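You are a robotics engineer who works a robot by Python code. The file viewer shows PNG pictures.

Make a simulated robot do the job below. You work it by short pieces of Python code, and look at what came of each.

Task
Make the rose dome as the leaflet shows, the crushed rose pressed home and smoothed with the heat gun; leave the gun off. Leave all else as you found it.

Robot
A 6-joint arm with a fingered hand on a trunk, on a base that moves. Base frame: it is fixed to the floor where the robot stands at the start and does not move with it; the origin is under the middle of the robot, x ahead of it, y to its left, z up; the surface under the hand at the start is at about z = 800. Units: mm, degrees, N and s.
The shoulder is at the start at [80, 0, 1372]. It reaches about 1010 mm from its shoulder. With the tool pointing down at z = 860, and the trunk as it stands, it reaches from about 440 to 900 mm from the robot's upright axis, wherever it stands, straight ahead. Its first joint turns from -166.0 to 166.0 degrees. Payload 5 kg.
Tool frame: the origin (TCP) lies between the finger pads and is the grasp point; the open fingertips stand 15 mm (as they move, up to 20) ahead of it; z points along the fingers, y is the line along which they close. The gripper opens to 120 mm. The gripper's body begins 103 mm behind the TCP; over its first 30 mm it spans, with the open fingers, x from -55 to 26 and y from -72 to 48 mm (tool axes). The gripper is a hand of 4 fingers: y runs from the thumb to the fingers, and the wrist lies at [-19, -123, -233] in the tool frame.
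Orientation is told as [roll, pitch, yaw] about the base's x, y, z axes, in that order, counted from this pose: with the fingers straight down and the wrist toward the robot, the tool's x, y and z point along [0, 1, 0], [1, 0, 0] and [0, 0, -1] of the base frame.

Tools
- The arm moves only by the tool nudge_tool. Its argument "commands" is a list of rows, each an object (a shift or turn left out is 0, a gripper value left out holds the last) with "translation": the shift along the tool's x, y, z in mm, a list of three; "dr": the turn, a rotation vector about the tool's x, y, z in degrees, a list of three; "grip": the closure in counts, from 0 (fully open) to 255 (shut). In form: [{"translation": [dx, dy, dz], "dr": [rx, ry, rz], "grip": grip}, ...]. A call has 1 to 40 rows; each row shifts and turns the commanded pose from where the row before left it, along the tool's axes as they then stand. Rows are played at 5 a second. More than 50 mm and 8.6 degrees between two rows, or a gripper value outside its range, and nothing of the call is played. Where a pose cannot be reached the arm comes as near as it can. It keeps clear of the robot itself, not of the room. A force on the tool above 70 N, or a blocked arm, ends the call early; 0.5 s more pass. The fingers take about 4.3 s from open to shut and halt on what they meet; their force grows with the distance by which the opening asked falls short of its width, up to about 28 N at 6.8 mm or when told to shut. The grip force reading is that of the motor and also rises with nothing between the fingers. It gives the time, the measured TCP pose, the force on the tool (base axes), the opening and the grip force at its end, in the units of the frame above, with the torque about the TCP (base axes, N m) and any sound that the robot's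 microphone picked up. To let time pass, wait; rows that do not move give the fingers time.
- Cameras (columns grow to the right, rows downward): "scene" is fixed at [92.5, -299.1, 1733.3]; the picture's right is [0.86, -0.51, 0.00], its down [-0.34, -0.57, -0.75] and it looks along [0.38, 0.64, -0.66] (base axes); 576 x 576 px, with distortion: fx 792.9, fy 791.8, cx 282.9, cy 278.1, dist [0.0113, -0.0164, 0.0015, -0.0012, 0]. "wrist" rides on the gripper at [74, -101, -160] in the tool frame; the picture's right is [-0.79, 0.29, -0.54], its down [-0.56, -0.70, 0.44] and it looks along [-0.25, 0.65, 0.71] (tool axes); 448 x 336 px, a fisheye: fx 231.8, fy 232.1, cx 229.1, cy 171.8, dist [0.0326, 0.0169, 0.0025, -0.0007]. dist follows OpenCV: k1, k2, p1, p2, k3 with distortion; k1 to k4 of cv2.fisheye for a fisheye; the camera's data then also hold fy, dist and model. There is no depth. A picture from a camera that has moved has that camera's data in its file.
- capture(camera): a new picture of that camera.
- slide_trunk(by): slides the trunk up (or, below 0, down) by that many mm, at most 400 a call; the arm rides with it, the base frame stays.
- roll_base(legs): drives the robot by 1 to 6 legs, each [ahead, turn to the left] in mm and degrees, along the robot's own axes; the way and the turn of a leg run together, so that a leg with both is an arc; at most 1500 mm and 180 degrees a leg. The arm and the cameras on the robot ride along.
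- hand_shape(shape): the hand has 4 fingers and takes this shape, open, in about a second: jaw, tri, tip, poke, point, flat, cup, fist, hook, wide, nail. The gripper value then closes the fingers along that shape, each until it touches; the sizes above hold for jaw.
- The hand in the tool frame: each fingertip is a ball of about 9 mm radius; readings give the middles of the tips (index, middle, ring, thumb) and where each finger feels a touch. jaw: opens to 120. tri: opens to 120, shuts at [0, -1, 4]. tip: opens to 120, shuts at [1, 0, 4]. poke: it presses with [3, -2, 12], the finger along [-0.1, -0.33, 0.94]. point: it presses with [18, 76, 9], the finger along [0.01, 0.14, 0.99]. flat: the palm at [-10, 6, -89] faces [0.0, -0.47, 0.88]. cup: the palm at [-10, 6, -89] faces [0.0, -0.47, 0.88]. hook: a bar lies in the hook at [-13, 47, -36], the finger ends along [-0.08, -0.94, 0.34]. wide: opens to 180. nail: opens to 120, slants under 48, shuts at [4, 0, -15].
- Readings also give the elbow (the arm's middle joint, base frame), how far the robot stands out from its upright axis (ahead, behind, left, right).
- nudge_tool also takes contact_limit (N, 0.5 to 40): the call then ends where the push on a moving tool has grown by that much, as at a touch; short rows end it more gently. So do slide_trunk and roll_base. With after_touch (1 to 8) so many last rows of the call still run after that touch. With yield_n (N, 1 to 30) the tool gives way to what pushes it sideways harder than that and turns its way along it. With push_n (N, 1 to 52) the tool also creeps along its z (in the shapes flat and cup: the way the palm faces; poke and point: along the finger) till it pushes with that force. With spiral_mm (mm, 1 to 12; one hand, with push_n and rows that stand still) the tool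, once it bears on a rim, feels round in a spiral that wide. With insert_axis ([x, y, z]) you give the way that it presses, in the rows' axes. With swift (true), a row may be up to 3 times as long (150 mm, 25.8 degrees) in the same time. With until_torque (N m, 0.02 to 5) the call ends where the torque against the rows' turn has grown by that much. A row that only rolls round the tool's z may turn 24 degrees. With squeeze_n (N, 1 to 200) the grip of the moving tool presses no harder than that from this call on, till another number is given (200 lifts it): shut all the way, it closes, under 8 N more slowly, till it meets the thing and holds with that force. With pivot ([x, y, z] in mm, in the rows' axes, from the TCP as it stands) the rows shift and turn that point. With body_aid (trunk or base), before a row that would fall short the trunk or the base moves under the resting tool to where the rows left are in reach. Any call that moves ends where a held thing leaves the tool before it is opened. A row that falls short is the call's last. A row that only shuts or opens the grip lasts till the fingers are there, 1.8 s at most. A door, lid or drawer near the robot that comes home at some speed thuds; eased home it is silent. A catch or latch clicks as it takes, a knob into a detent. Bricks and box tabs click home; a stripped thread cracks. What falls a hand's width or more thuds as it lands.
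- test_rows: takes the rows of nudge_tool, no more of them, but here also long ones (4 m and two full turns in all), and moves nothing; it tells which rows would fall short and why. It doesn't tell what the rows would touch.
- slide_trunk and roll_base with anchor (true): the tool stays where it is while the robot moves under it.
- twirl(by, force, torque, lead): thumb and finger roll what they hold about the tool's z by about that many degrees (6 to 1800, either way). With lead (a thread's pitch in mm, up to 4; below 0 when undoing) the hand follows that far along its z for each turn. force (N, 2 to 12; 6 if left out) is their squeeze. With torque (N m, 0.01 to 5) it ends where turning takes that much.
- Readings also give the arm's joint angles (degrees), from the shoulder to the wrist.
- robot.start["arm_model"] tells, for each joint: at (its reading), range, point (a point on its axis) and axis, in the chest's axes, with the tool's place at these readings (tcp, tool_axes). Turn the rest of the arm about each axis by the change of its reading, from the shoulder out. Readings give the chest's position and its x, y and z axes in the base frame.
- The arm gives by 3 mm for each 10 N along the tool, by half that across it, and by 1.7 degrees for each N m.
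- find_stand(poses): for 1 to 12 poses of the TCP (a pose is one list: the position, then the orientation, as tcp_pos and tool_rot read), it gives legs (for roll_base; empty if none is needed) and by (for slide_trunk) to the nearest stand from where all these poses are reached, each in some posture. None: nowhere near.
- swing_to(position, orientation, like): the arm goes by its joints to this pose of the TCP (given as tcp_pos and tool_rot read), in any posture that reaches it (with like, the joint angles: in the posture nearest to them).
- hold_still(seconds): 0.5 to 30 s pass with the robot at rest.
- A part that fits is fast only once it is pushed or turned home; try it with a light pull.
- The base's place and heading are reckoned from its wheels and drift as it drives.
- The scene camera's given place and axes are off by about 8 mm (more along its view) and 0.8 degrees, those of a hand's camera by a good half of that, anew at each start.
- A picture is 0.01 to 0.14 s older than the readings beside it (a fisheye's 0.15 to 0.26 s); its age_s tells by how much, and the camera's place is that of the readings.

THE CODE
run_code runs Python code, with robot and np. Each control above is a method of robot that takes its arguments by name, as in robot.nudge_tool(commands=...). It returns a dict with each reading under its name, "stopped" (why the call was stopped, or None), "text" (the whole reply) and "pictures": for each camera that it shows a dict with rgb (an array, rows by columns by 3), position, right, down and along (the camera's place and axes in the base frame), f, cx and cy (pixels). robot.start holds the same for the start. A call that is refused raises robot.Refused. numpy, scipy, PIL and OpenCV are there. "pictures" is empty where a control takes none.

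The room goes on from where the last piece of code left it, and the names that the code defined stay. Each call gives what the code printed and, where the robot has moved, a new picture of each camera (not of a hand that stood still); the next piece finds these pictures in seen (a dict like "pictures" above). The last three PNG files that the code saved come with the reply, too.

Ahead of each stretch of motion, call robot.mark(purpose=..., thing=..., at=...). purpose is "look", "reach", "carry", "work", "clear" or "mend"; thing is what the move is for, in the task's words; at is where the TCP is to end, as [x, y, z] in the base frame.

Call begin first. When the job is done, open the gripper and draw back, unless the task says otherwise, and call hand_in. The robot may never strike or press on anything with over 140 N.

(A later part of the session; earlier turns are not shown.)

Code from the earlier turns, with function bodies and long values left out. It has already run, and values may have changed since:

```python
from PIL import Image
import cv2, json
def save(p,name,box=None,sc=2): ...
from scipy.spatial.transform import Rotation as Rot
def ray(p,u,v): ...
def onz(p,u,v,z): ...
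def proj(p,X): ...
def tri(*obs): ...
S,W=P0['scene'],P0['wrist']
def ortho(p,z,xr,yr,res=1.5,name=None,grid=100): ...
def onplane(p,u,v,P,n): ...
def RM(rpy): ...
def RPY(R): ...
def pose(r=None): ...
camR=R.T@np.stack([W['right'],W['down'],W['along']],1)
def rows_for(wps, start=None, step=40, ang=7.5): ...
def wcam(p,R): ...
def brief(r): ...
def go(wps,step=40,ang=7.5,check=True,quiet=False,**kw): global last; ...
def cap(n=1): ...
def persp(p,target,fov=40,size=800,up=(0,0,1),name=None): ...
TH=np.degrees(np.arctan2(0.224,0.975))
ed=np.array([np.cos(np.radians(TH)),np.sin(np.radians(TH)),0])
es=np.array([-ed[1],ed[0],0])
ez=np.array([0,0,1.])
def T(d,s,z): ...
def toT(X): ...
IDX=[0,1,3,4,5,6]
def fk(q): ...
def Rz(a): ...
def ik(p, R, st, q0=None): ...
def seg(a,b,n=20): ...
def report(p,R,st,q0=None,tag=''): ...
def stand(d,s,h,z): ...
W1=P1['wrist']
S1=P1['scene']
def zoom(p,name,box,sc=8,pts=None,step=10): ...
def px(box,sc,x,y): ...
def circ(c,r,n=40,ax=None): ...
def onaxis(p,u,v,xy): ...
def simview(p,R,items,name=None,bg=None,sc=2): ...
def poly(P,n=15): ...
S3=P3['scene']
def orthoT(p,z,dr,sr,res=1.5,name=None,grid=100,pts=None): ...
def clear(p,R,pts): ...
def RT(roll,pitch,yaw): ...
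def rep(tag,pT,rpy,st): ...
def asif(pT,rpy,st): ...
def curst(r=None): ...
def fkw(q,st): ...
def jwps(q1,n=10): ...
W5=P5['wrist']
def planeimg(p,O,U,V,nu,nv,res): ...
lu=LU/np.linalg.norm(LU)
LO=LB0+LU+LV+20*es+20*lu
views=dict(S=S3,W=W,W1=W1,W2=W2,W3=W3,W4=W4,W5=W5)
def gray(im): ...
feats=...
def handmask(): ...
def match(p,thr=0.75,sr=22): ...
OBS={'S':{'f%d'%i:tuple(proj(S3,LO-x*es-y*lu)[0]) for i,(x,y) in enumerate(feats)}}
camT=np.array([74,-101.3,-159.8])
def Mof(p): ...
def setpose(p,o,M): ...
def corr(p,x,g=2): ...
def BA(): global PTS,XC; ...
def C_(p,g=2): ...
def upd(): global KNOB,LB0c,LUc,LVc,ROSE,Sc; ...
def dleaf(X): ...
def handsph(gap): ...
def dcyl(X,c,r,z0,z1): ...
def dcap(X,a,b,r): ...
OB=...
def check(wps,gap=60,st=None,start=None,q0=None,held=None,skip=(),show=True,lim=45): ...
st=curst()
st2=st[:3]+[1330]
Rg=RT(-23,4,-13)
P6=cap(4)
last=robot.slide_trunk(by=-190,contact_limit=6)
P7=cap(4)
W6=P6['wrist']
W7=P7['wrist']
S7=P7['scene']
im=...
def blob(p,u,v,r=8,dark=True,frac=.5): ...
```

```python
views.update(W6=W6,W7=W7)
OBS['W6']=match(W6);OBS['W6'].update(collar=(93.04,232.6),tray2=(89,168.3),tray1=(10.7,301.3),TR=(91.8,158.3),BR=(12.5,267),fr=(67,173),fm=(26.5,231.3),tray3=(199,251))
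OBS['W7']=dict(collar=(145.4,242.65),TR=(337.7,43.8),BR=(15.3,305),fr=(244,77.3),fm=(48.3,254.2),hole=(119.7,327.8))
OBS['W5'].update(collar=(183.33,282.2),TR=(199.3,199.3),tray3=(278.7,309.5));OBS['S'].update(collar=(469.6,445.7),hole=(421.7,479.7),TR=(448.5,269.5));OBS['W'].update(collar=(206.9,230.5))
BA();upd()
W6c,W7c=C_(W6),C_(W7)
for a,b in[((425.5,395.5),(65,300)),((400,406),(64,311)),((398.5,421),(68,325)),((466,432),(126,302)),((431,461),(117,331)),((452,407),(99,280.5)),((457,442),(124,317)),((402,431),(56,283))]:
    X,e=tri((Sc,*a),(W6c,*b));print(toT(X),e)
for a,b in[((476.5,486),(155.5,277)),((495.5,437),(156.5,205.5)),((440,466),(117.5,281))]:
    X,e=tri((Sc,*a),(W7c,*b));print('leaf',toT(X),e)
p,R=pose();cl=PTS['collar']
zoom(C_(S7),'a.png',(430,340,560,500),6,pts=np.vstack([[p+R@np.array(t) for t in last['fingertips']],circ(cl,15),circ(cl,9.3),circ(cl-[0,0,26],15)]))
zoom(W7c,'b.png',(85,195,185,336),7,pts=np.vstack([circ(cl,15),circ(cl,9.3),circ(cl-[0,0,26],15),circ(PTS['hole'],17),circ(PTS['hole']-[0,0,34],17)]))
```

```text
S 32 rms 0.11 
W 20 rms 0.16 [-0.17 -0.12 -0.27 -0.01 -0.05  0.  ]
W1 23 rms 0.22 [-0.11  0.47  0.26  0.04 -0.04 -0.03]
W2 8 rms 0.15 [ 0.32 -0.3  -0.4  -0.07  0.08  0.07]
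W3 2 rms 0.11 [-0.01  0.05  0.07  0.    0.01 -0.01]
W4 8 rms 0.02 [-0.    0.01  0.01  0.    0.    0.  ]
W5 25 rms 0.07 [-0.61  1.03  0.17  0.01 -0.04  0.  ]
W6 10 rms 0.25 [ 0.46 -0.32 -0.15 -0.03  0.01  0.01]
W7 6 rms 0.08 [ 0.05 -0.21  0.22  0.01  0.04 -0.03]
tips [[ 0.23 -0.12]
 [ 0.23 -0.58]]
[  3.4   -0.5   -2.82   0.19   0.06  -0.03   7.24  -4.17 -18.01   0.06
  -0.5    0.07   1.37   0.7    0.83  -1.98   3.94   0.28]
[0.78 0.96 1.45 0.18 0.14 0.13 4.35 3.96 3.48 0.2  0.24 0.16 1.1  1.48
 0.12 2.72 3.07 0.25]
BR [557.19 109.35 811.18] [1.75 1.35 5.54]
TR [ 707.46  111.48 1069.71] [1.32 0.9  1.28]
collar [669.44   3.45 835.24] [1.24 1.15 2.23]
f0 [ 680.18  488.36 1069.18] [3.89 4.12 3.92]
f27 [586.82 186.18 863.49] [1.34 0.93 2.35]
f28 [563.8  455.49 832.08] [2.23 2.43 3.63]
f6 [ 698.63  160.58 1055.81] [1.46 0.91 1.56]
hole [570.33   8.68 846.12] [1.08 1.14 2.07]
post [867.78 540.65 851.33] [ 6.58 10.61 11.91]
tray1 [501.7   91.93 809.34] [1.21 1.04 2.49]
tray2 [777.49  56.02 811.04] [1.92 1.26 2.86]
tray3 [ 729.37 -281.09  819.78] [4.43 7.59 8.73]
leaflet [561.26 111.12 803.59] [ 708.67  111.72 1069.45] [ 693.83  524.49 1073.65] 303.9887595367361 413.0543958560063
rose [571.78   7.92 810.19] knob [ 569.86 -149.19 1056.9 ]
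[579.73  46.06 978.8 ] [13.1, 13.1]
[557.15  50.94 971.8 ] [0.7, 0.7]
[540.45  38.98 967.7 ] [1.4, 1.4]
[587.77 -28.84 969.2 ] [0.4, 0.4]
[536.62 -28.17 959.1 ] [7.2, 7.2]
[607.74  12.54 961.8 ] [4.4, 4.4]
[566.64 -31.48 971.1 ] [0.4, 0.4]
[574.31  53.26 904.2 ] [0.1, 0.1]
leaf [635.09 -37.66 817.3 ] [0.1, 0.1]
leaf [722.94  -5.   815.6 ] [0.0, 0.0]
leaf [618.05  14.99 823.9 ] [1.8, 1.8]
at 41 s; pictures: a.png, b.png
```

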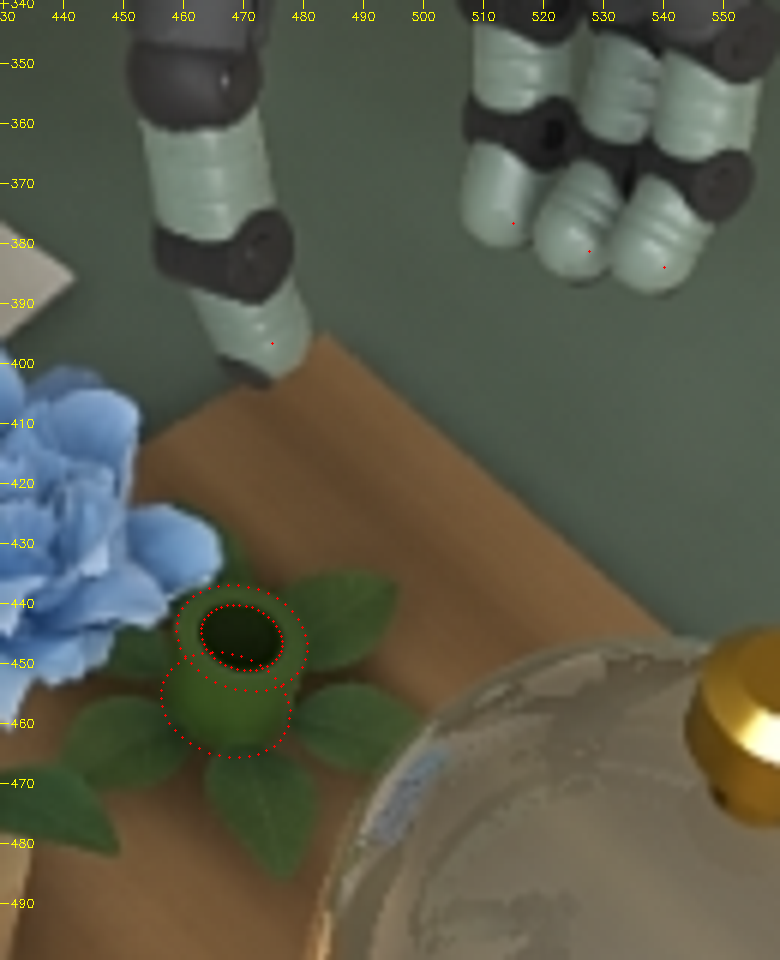

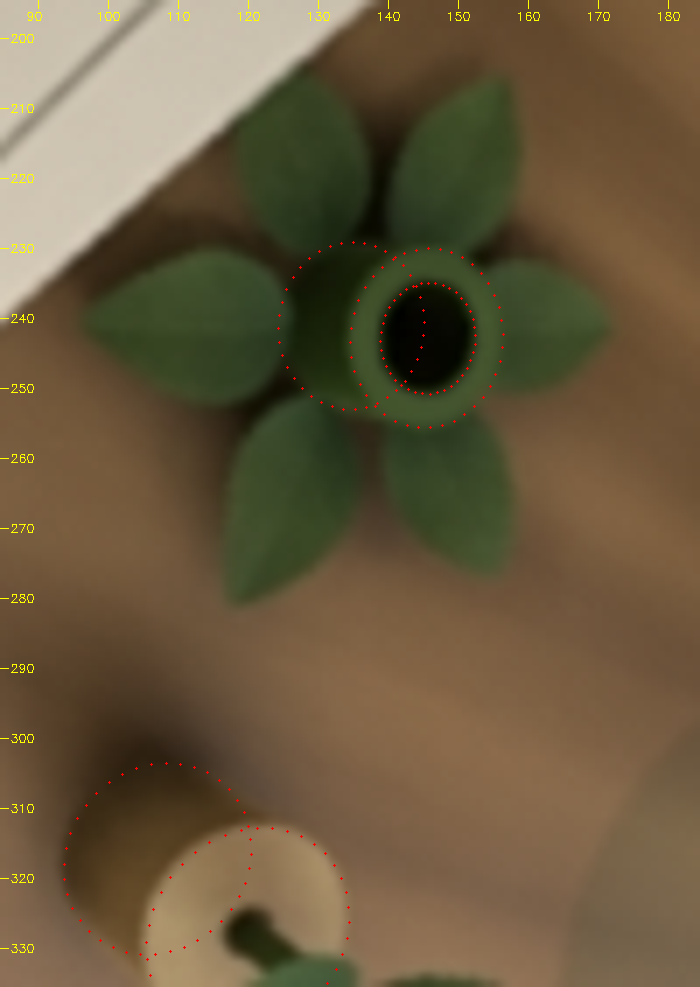

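```python
def tcp_from_cam(w):
    M=Mof(w);u,_,vt=np.linalg.svd(M@camR.T);R=u@vt;return w['position']-R@camT,R
print(tcp_from_cam(W7)[0],last['tcp_pos'])
CMD=[T(700,0,945),Rg]
left=np.cross(ez,Rg[:,1]);left/=np.linalg.norm(left)
G=PTS['collar']+3.5*left;G[2]=831.5
check([(G+T(4,-2,40),Rg),(G,Rg)])
r=go([(G+T(4,-2,40),Rg)],contact_limit=4)
P8=cap(4);W8=P8['wrist'];S8=P8['scene'];p,R=pose();L8=last
tips=lambda r=None:np.array([pose(r)[0]+pose(r)[1]@np.array(t) for t in (r or last)['fingertips']])
print(tcp_from_cam(W8)[0],G+T(4,-2,40))
zoom(C_(W8),'a.png',(110,150,280,320),6,pts=np.vstack([tips(),circ(cl,15),circ(cl,9.3),circ(cl-[0,0,26],15)]))
zoom(C_(S8),'b.png',(370,300,550,500),5,pts=tips())
```

```text
[681.88 157.33 944.85] [681.5, 157.1, 944.1]
[674.   5. 872.] q [ 55.  19. 102. -10. -83. -25.] err 0 {'leaflet': (19, 'palm'), 'bloom': (21, 'thumb')}
[670.   7. 832.] q [ 55.  16.  99. -10. -77. -24.] err 0 {'leaflet': (13, 'palm'), 'table': (8, 'finger'), 'bloom': (9, 'flange')}
time_s: 44.2
tcp_pos: [654.2, 155.3, 872.7]
tool_rot: [-23.0, 3.8, -0.4]
force: [0.0, 0.5, 0.1]
wrist_torque: [-0.01, 0.01, 0.02]
finger_gap: 59.0
grip_force: 0.1
shape: jaw
fingertips: [[7.8, 37.4, 5.1], [-13.7, 39.4, 4.8], [-36.4, 39.0, -0.1], [0.3, -39.5, 3.1]]
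joint angles: [55.2, 18.9, 0.0, 102.2, -9.7, -83.0, -24.9]
elbow: [247.9, 307.6, 956.7]
joints allow a turn about the tool's z of: [120.0, -80.0]
trunk travel left (down, up): [-611.0, 229.0]
robot x, y, heading: [23.3, 300.8, 40.8]
stands out: [467.0, 296.0, 338.0, 592.0]
chest position: [23.4, 297.3, 1331.2]
chest axes: [[0.759, 0.6511, 0.0], [-0.6511, 0.759, 0.0001], [0.0001, -0.0001, 1.0]]
[655.29 156.09 872.95] [656.02 155.7  871.5 ]
at 44 s; pictures: scene, wrist, a.png, b.png
```

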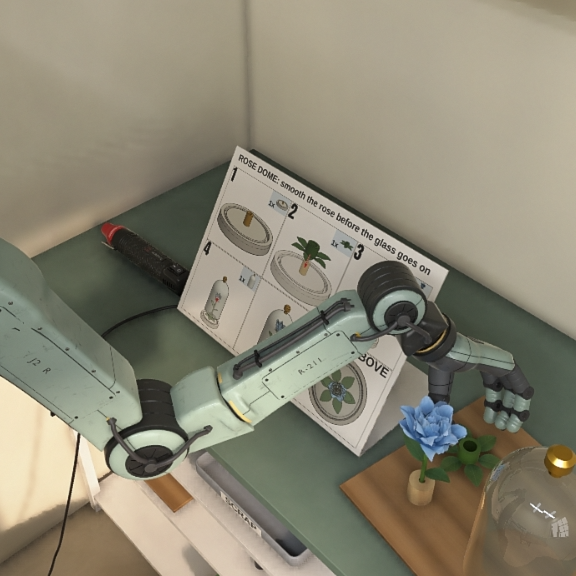

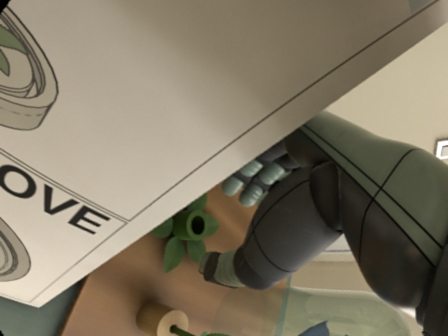

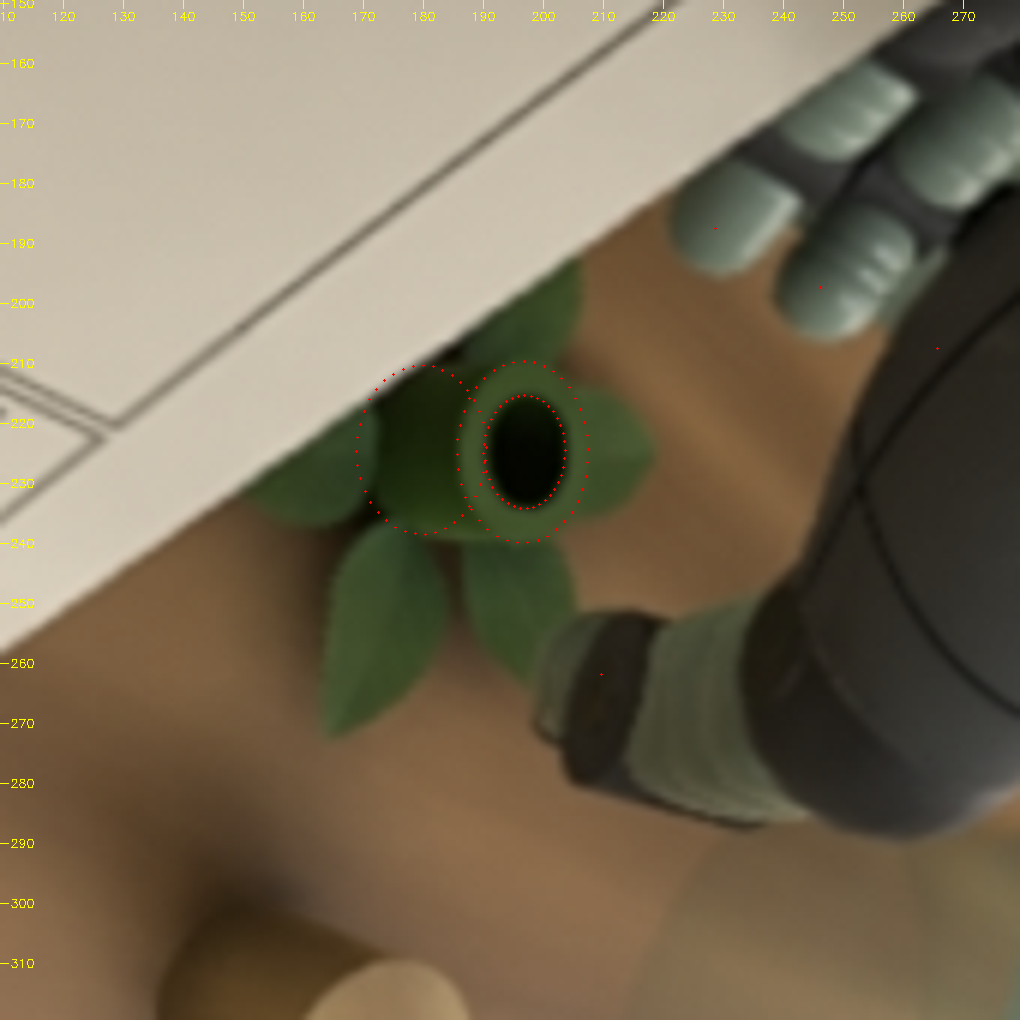

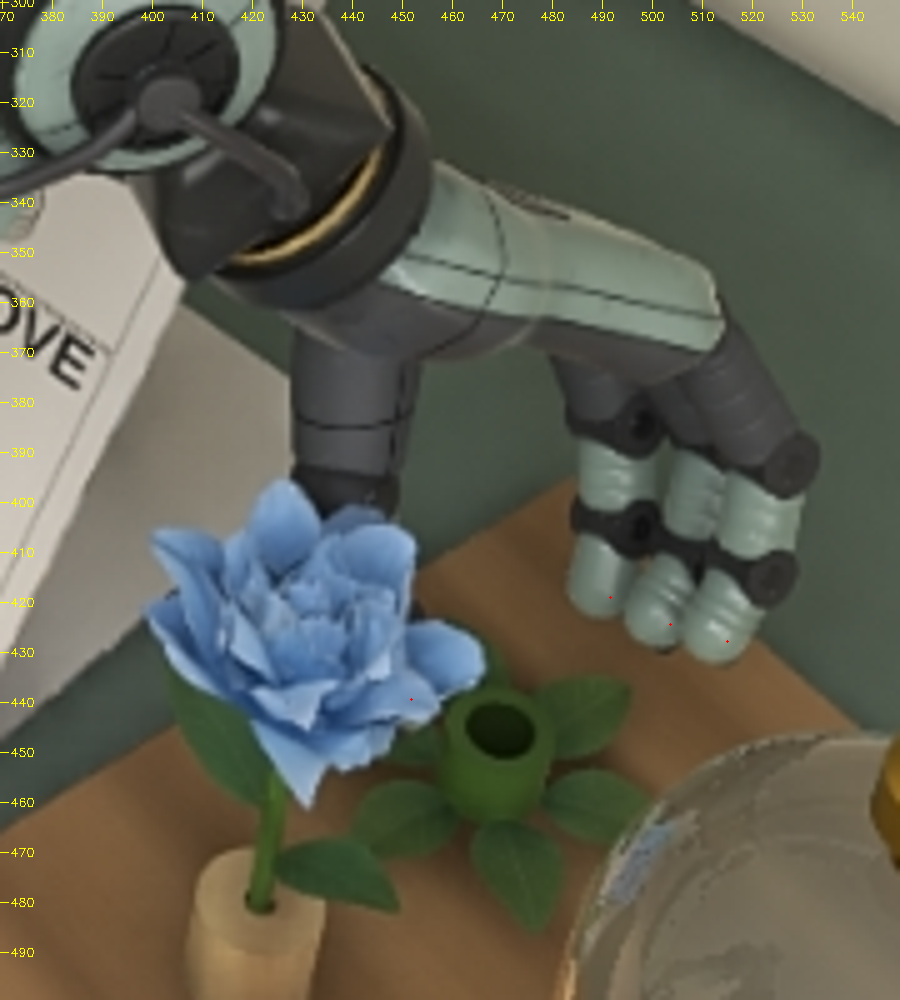

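```python
def pose(r=None):
    r=r or last
    if 'wrist' not in r['pictures']: r['pictures']['wrist']=robot.capture(camera='wrist')['pictures']['wrist']
    return tcp_from_cam(r['pictures']['wrist'])
def short(r):
    keep=[l for l in r['text'].split('\n') if not l.startswith(('chest','stands','robot x','trunk','elbow','joints allow','shape'))]
    print(' | '.join(keep));print('  T',toT(pose(r)[0]),RPY(pose(r)[1])-[0,0,TH])
def go(wps,step=40,ang=7.5,test=True,quiet=False,extra=(),**kw):
    global last
    rows=rows_for(wps,step=step,ang=ang)+list(extra)
    if test:
        t=robot.test_rows(commands=rows)['text']
        if not t.startswith('every row'): raise RuntimeError('NOT MOVED '+t)
    last=robot.nudge_tool(commands=rows,**kw)
    if not quiet: short(last)
    return last
r=go([(G+[0,-0.5,0],Rg)],contact_limit=3,step=14)
P9=cap(3);W9=P9['wrist']
zoom(C_(W9),'a.png',(140,150,300,310),6,pts=np.vstack([tips(),circ(cl,15),circ(cl,9.3),circ(cl-[0,0,26],15)]))
print(toT(tips()-cl))
```

```text
time_s: 46.5 | tcp_pos: [652.6, 157.1, 834.2] | tool_rot: [-22.8, 4.4, 0.2] | force: [-0.5, 1.2, 0.9] | wrist_torque: [-0.01, -0.04, -0.02] | finger_gap: 59.1 | grip_force: 0.1 | fingertips: [[7.8, 37.4, 5.1], [-13.7, 39.4, 4.8], [-36.4, 39.0, -0.1], [0.0, -40.0, 2.5]] | touch: [[12.0, 41.4, 15.0], -, -, -] | joint angles: [55.4, 16.9, 0.0, 98.8, -9.2, -78.1, -24.6] | stopped in row 3: the force on the tool changed by as much as was asked; the commanded pose now lies on the row's line, as far along as the tool got
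  T [670.68   5.82 835.12] [-22.74   4.26 -12.78]
[[ 38.21  -0.66 -10.61]
 [ 36.42 -20.47  -2.19]
 [ 32.78 -39.17  11.09]
 [-38.04  10.29   0.55]]
at 47 s; pictures: scene, wrist, a.png
```

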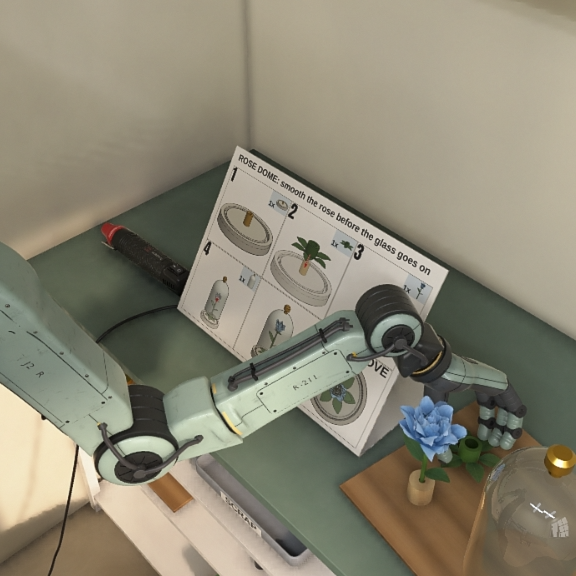

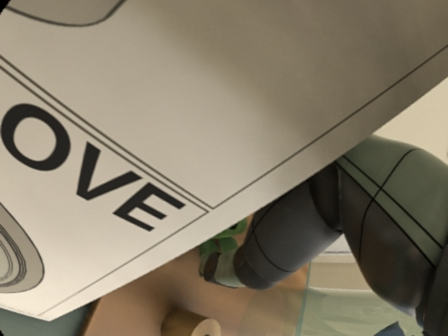

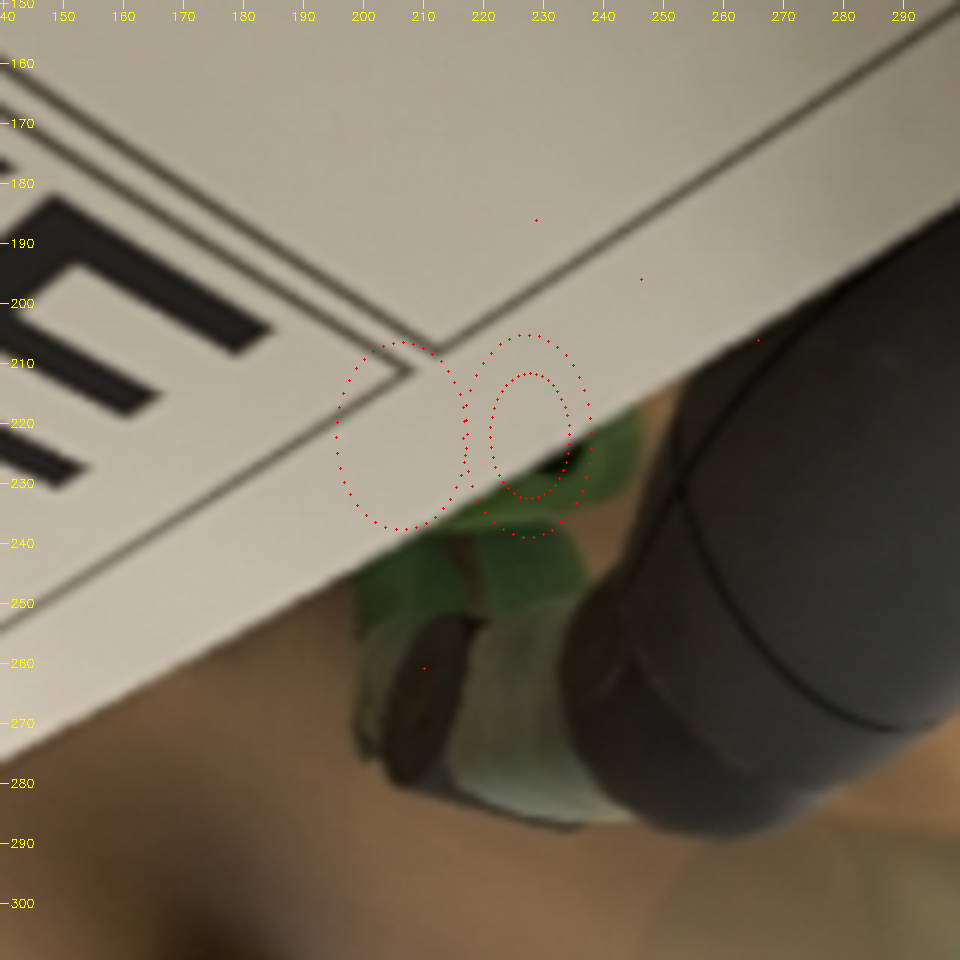

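```python
S9=cap(6)['scene']
zoom(C_(S9),'a.png',(430,405,530,500),10,pts=np.vstack([tips(),circ(cl,15),circ(cl,9.3)]))
zoom(C_(S1),'b.png',(430,405,530,500),10,pts=np.vstack([circ(cl,15),circ(cl,9.3)]))
im,_=planeimg(W5,LO-150*es-80*lu,-es,-lu,900,800,0.14);Image.fromarray(im).save('c.png')
W8c=C_(W8)
for o in[((W7c,117.5,281),(W8c,163.7,273),(W6c,76,257)),((W7c,172,241),(W8c,218.7,224.7),(W6c,115.5,232.5)),((W7c,96,240.7),(W6c,62.5,230.5)),((W7c,156.5,205.5),(W6c,104,208.5),(Sc,495.5,437))]:
    X,e=tri(*o);print(toT(X-cl),e)
```

```text
[-53.59   7.74 -19.74] [0.7, 0.6, 0.3]
[ 19.63 -50.02 -18.14] [0.5, 0.5, 0.9]
[-18.89  48.5  -24.44] [0.1, 0.1]
[ 53.52  -8.35 -19.84] [0.2, 0.2, 0.0]
at 47 s; pictures: a.png, b.png, c.png
```

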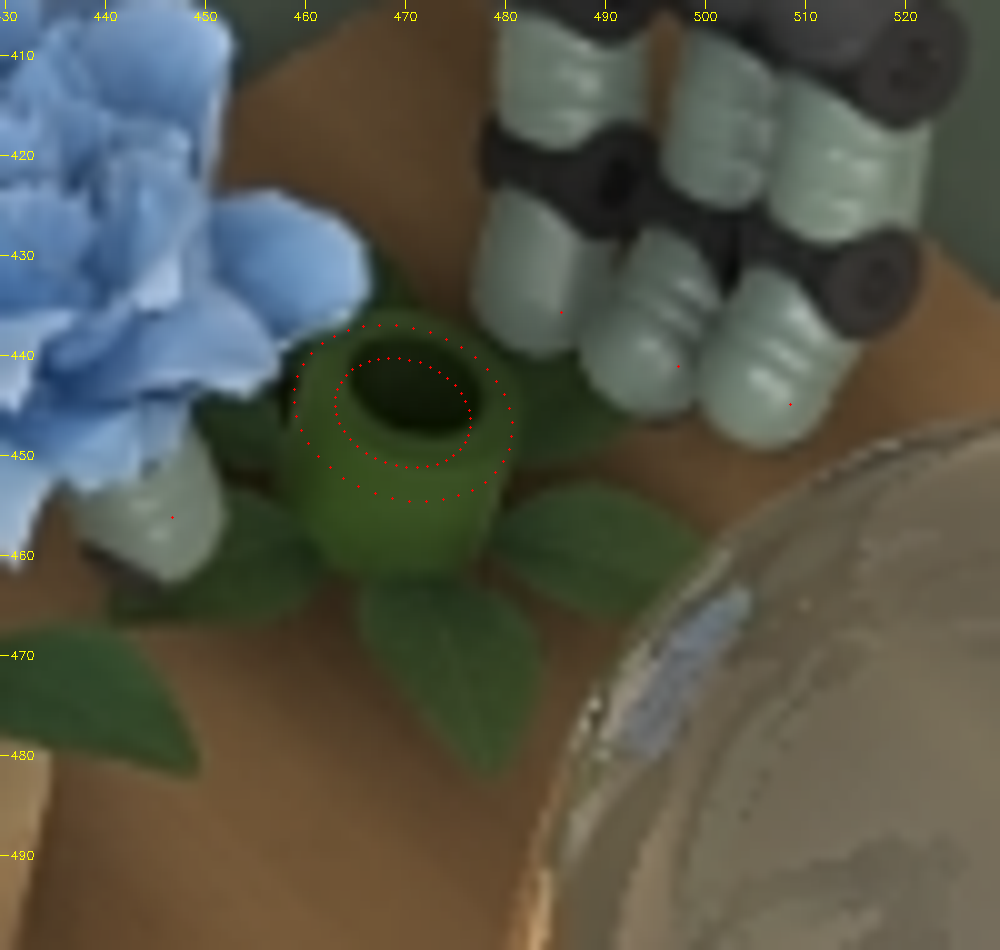

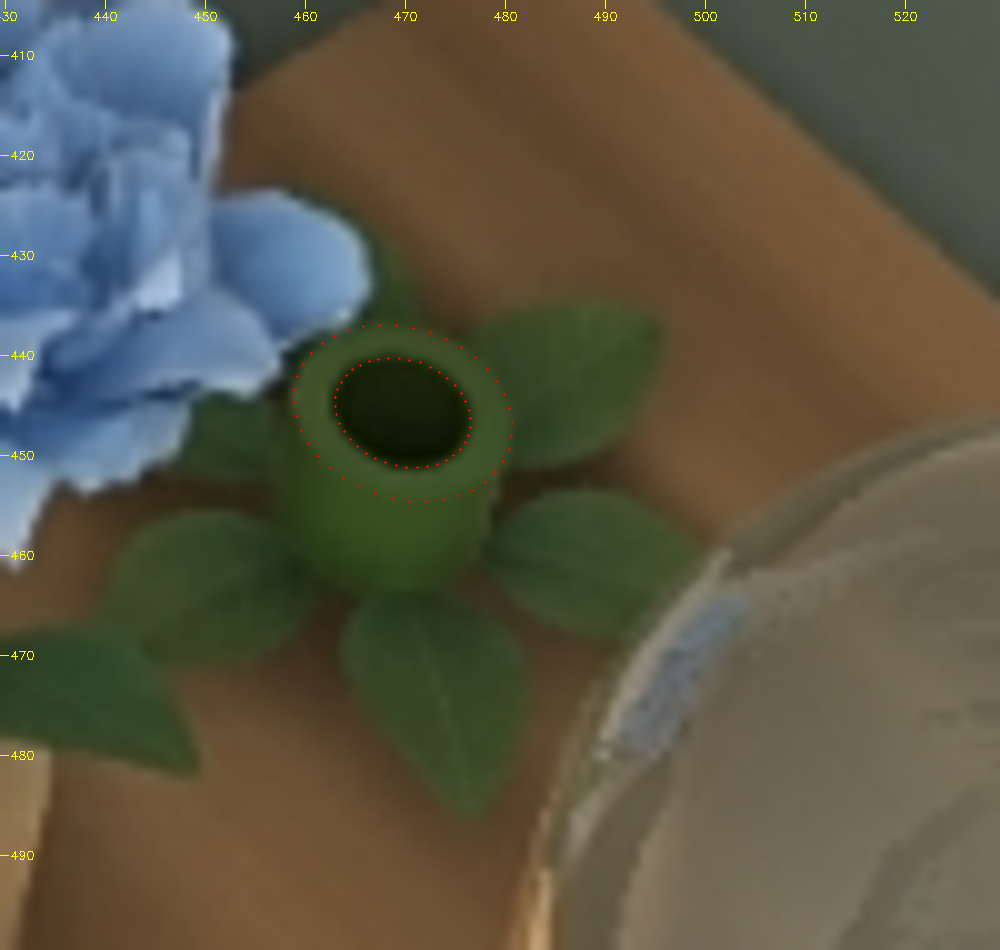

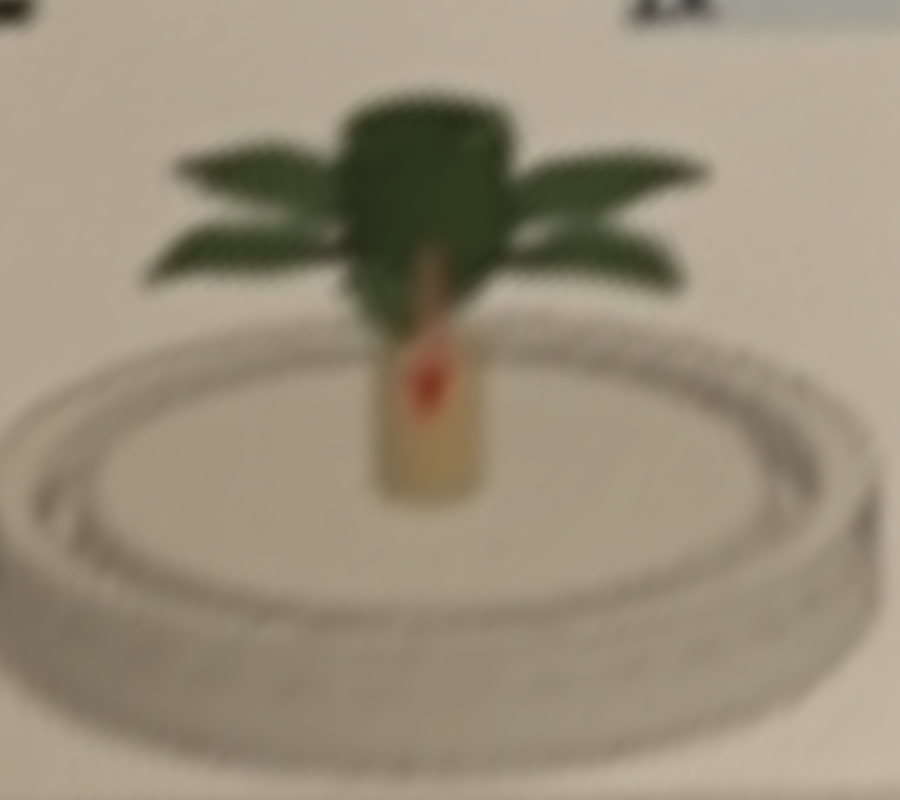

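```python
Rg=RT(-22,0,-15)
left=np.cross(ez,Rg[:,1]);left/=np.linalg.norm(left)
G=cl+3.5*left;G[2]=835.3
check([(G,Rg)])
r=go([(G,Rg,160)],contact_limit=4,ang=2.5)
print(toT(tips()-cl))
S10=cap(3)['scene']
zoom(C_(S10),'a.png',(390,330,530,500),6,pts=np.vstack([tips(),circ(cl,15),circ(cl,9.3)]))
```

```text
[670.   7. 835.] q [ 56.  15. 101.  -9. -74. -21.] err 0 {'leaflet': (14, 'palm'), 'table': (14, 'finger'), 'bloom': (4, 'palm')}
time_s: 47.4 | tcp_pos: [651.4, 157.5, 834.9] | tool_rot: [-22.1, 0.5, -2.0] | force: [0.3, -1.0, 0.2] | wrist_torque: [0.0, -0.03, 0.01] | finger_gap: 38.3 | grip_force: 0.1 | fingertips: [[6.7, 22.3, 3.2], [-13.5, 28.6, 2.7], [-34.3, 32.1, 0.2], [0.6, -18.0, 0.9]] | touch: [[3.6, 15.5, 3.8], -, -, [-1.2, -9.5, 2.6]] | joint angles: [55.4, 14.7, 0.0, 100.7, -9.7, -74.6, -21.2]
  T [670.48   7.3  835.26] [-22.15   0.36 -15.14]
[[ 23.84   2.86  -5.62]
 [ 25.13 -16.68   2.42]
 [ 23.78 -35.29  12.56]
 [-16.28   8.76  -0.94]]
at 48 s; pictures: scene, wrist, a.png
```

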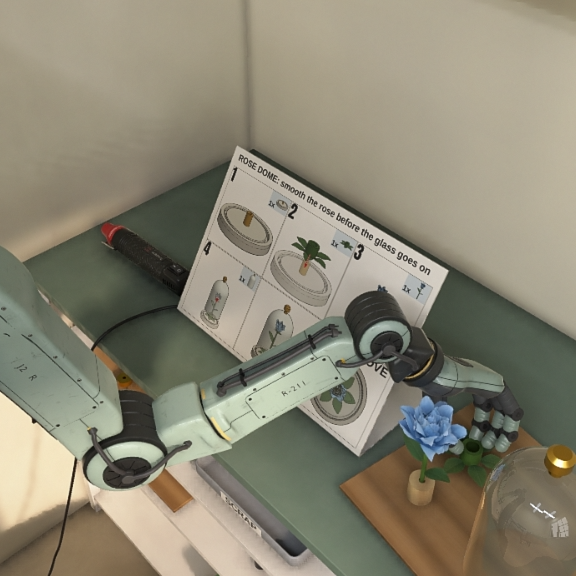

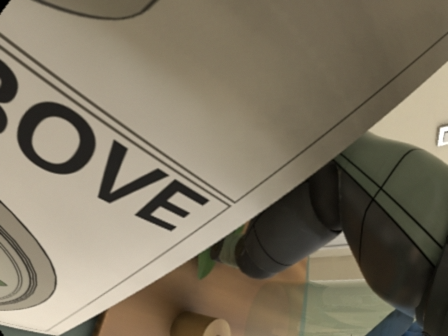

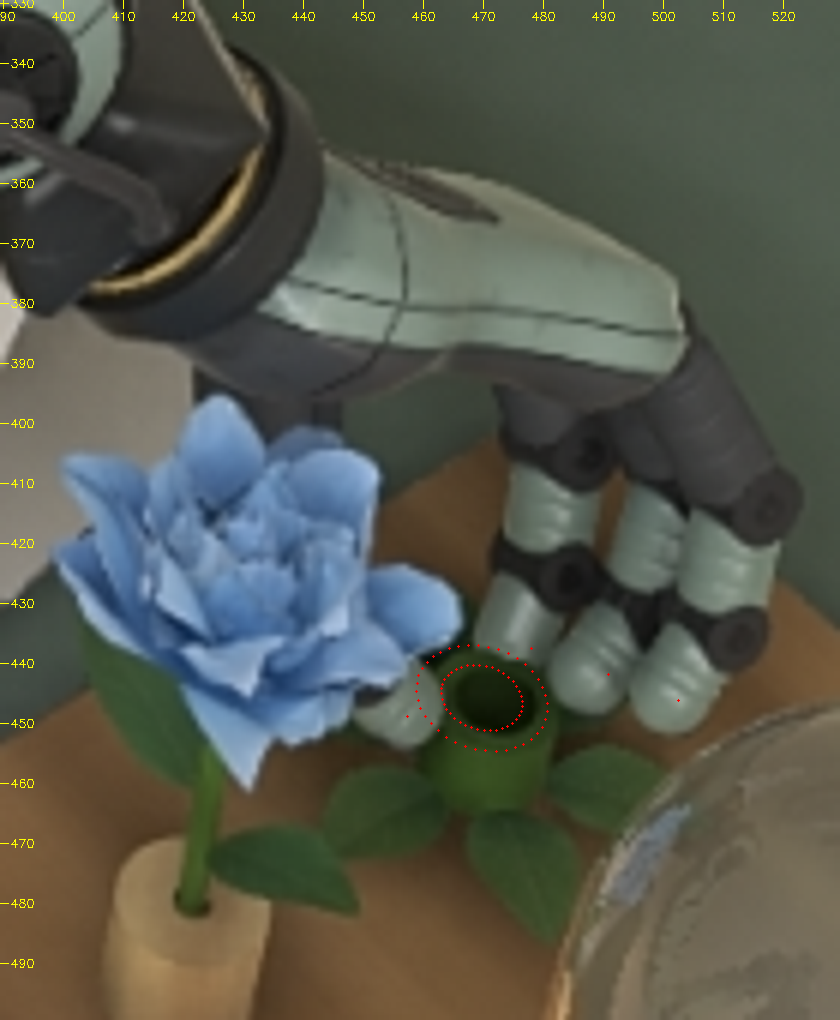

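```python
last=robot.nudge_tool(commands=[{'grip':255},{},{}],squeeze_n=8);short(last)
print(toT(tips()-cl))
S10=cap(3)['scene']
zoom(C_(S10),'a.png',(430,405,530,500),9,pts=np.vstack([tips(),circ(cl,15),circ(cl,9.3)]))
```

```text
time_s: 49.5 | tcp_pos: [651.3, 157.4, 835.0] | tool_rot: [-22.1, 0.5, -2.0] | force: [-0.4, 0.1, 0.1] | mean force: [-0.15, -0.05, 0.37] | wrist_torque: [-0.05, -0.01, 0.02] | finger_gap: 19.3 | grip_force: 5.5 | fingertips: [[8.0, 17.9, 4.4], [-13.8, 22.0, 4.5], [-34.8, 14.0, 0.2], [-0.4, -18.9, 3.1]] | touch: [[4.7, 12.7, 6.2], [-10.7, 14.5, 7.1], -, [-1.8, -11.5, 4.0]] | joint angles: [55.4, 14.7, 0.0, 100.7, -9.7, -74.7, -21.3]
  T [670.32   7.42 835.5 ] [-22.18   0.38 -15.12]
[[ 19.62   4.86  -6.96]
 [ 18.35 -15.75   1.15]
 [  6.06 -30.89  13.11]
 [-17.78   7.41  -2.34]]
at 50 s; pictures: scene, wrist, a.png
```

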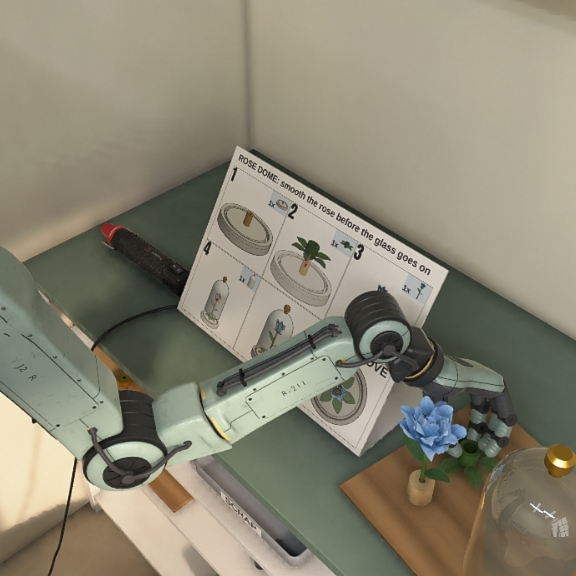

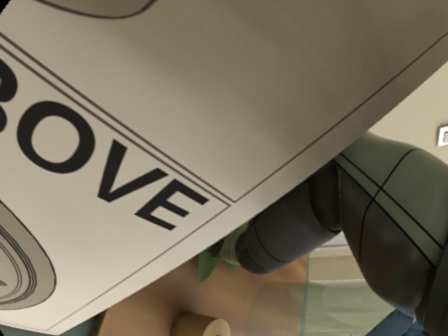

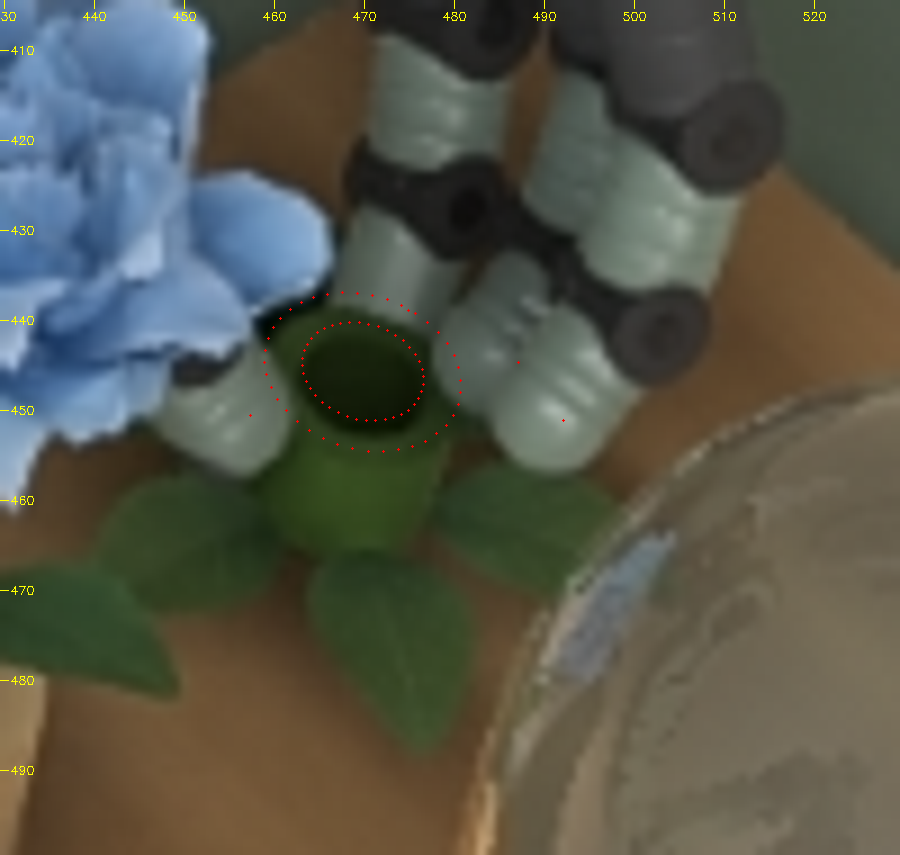

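```python
p,R=pose();colT=R.T@(cl-p);colAx=R.T@ez
held=np.array([np.r_[R.T@(q-p),5] for q in circ(cl-[0,0,21],50,10)])
Rp=RT(-22,0,-20)
wps=[(T(682,2,880),Rg),(T(770,0,1000),Rg),(T(850,140,1065),Rg),(T(868,400,1060),Rp),(T(868,540,1010),Rp)]
check(wps+[(T(868,542,840),Rp)],gap=25,held=held)
robot.mark(purpose='carry',thing='leaf collar onto the post of the base',at=T(868,542,845).tolist())
r=go(wps[:2],step=25)
P11=cap(3)
zoom(C_(P11['wrist']),'a.png',(140,150,300,310),6,pts=np.vstack([tips(),circ(pose()[0]+pose()[1]@colT,15),circ(pose()[0]+pose()[1]@colT-[0,0,26],15)]))
```

```text
[682.   2. 880.] q [ 55.  19. 103.  -9. -80. -22.] err 0 {'leaflet': (17, 'palm'), 'table': (28, 'held'), 'bloom': (19, 'flange')}
[ 770.    0. 1000.] q [ 51.  37.  94. -12. -90. -21.] err 0 {'leaflet': (20, 'palm'), 'bloom': (43, 'thumb')}
[ 850.  140. 1065.] q [ 36.  47.  87. -22. -96. -10.] err 0 {}
[ 868.  400. 1060.] q [  11.   52.   74.  -38. -101.   13.] err 0 {'wallB': (35, 'finger')}
[ 868.  540. 1010.] q [ -0.  58.  53. -41. -95.  31.] err 0 {'wallB': (35, 'finger')}
[868. 542. 840.] q [ -0.  58.  23. -42. -73.  50.] err 0 {'leaflet': (27, 'fore'), 'wallB': (35, 'finger'), 'table': (10, 'held')}
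time_s: 51.5 | tcp_pos: [750.5, 174.1, 998.5] | tool_rot: [-22.0, 0.1, -2.1] | force: [0.2, -0.4, -0.7] | wrist_torque: [0.0, 0.01, 0.0] | finger_gap: 19.5 | grip_force: 5.7 | fingertips: [[8.0, 17.9, 4.4], [-13.7, 20.1, 3.8], [-34.8, 14.0, 0.2], [-0.4, -18.9, 3.1]] | touch: [[4.9, 12.0, 5.7], [-10.4, 14.8, 9.1], -, [-1.9, -10.9, 5.2]] | joint angles: [51.4, 36.7, 0.0, 94.3, -11.8, -90.2, -20.6]
  T [770.15   0.16 999.9 ] [-22.09  -0.13 -15.1 ]
at 52 s; pictures: scene, wrist, a.png
```

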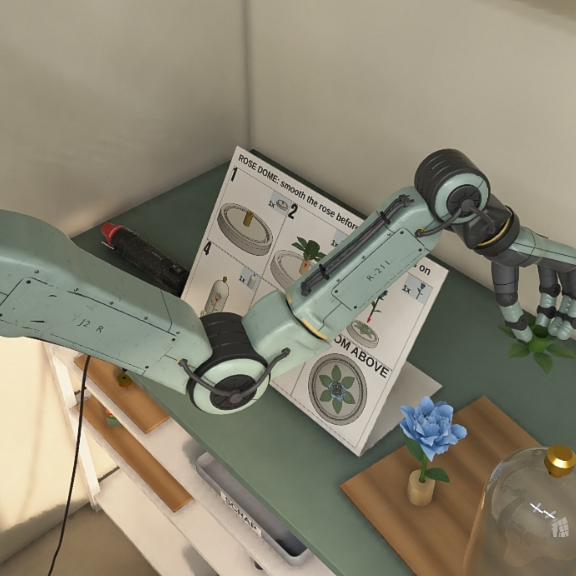

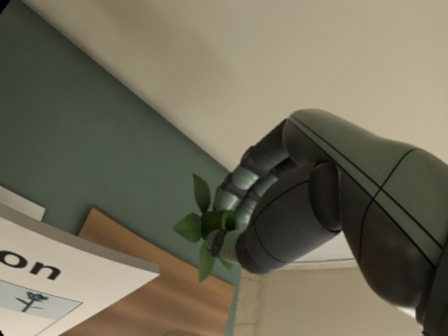

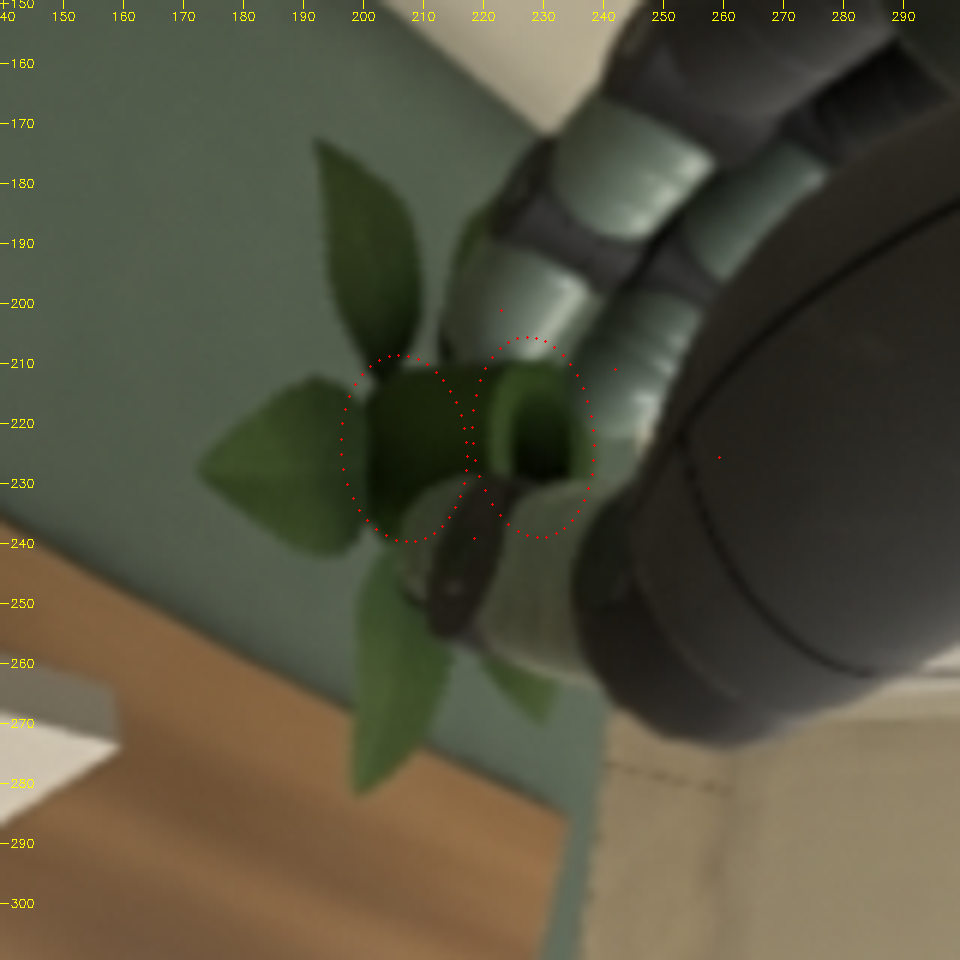

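```python
r=go(wps[2:4],step=35)
P12=cap(4)
r=go(wps[4:],step=35)
P13=cap(4)
save(P12['wrist'],'a.png',sc=2.5);save(P13['wrist'],'b.png',sc=2.5)
zoom(P11['scene'],'c.png',(485,300,576,385),9)
```

```text
time_s: 54.7 | tcp_pos: [755.9, 582.0, 1060.2] | tool_rot: [-21.9, 0.1, -6.9] | force: [0.1, -0.5, -0.1] | wrist_torque: [0.04, 0.0, 0.02] | finger_gap: 15.6 | grip_force: 5.9 | fingertips: [[8.0, 17.9, 4.4], [-14.0, 18.3, 4.4], [-35.2, 13.3, 1.0], [0.7, -18.0, 4.0]] | touch: [[5.7, 12.0, 6.0], [-8.9, 15.6, 11.5], -, [-1.8, -10.7, 5.7]] | joint angles: [11.1, 52.1, 0.0, 74.4, -37.4, -101.3, 13.0]
  T [ 866.04  398.35 1060.68] [-21.86  -0.08 -19.91]
time_s: 56.2 | tcp_pos: [724.1, 723.0, 1009.8] | tool_rot: [-22.0, 0.2, -6.9] | force: [-0.4, 0.6, -0.2] | wrist_torque: [-0.03, -0.02, -0.01] | finger_gap: 16.1 | grip_force: 5.9 | fingertips: [[8.0, 17.9, 4.4], [-13.8, 17.7, 3.5], [-35.2, 13.3, 1.0], [0.7, -18.0, 4.0]] | touch: [[5.0, 12.5, 5.9], [-7.8, 14.9, 11.8], -, [-1.2, -10.6, 5.9]] | joint angles: [-0.2, 58.0, 0.0, 52.8, -40.4, -95.3, 30.6]
  T [ 868.31  541.19 1010.39] [-22.19  -0.11 -19.89]
at 56 s; pictures: scene, wrist, a.png, b.png, c.png
```

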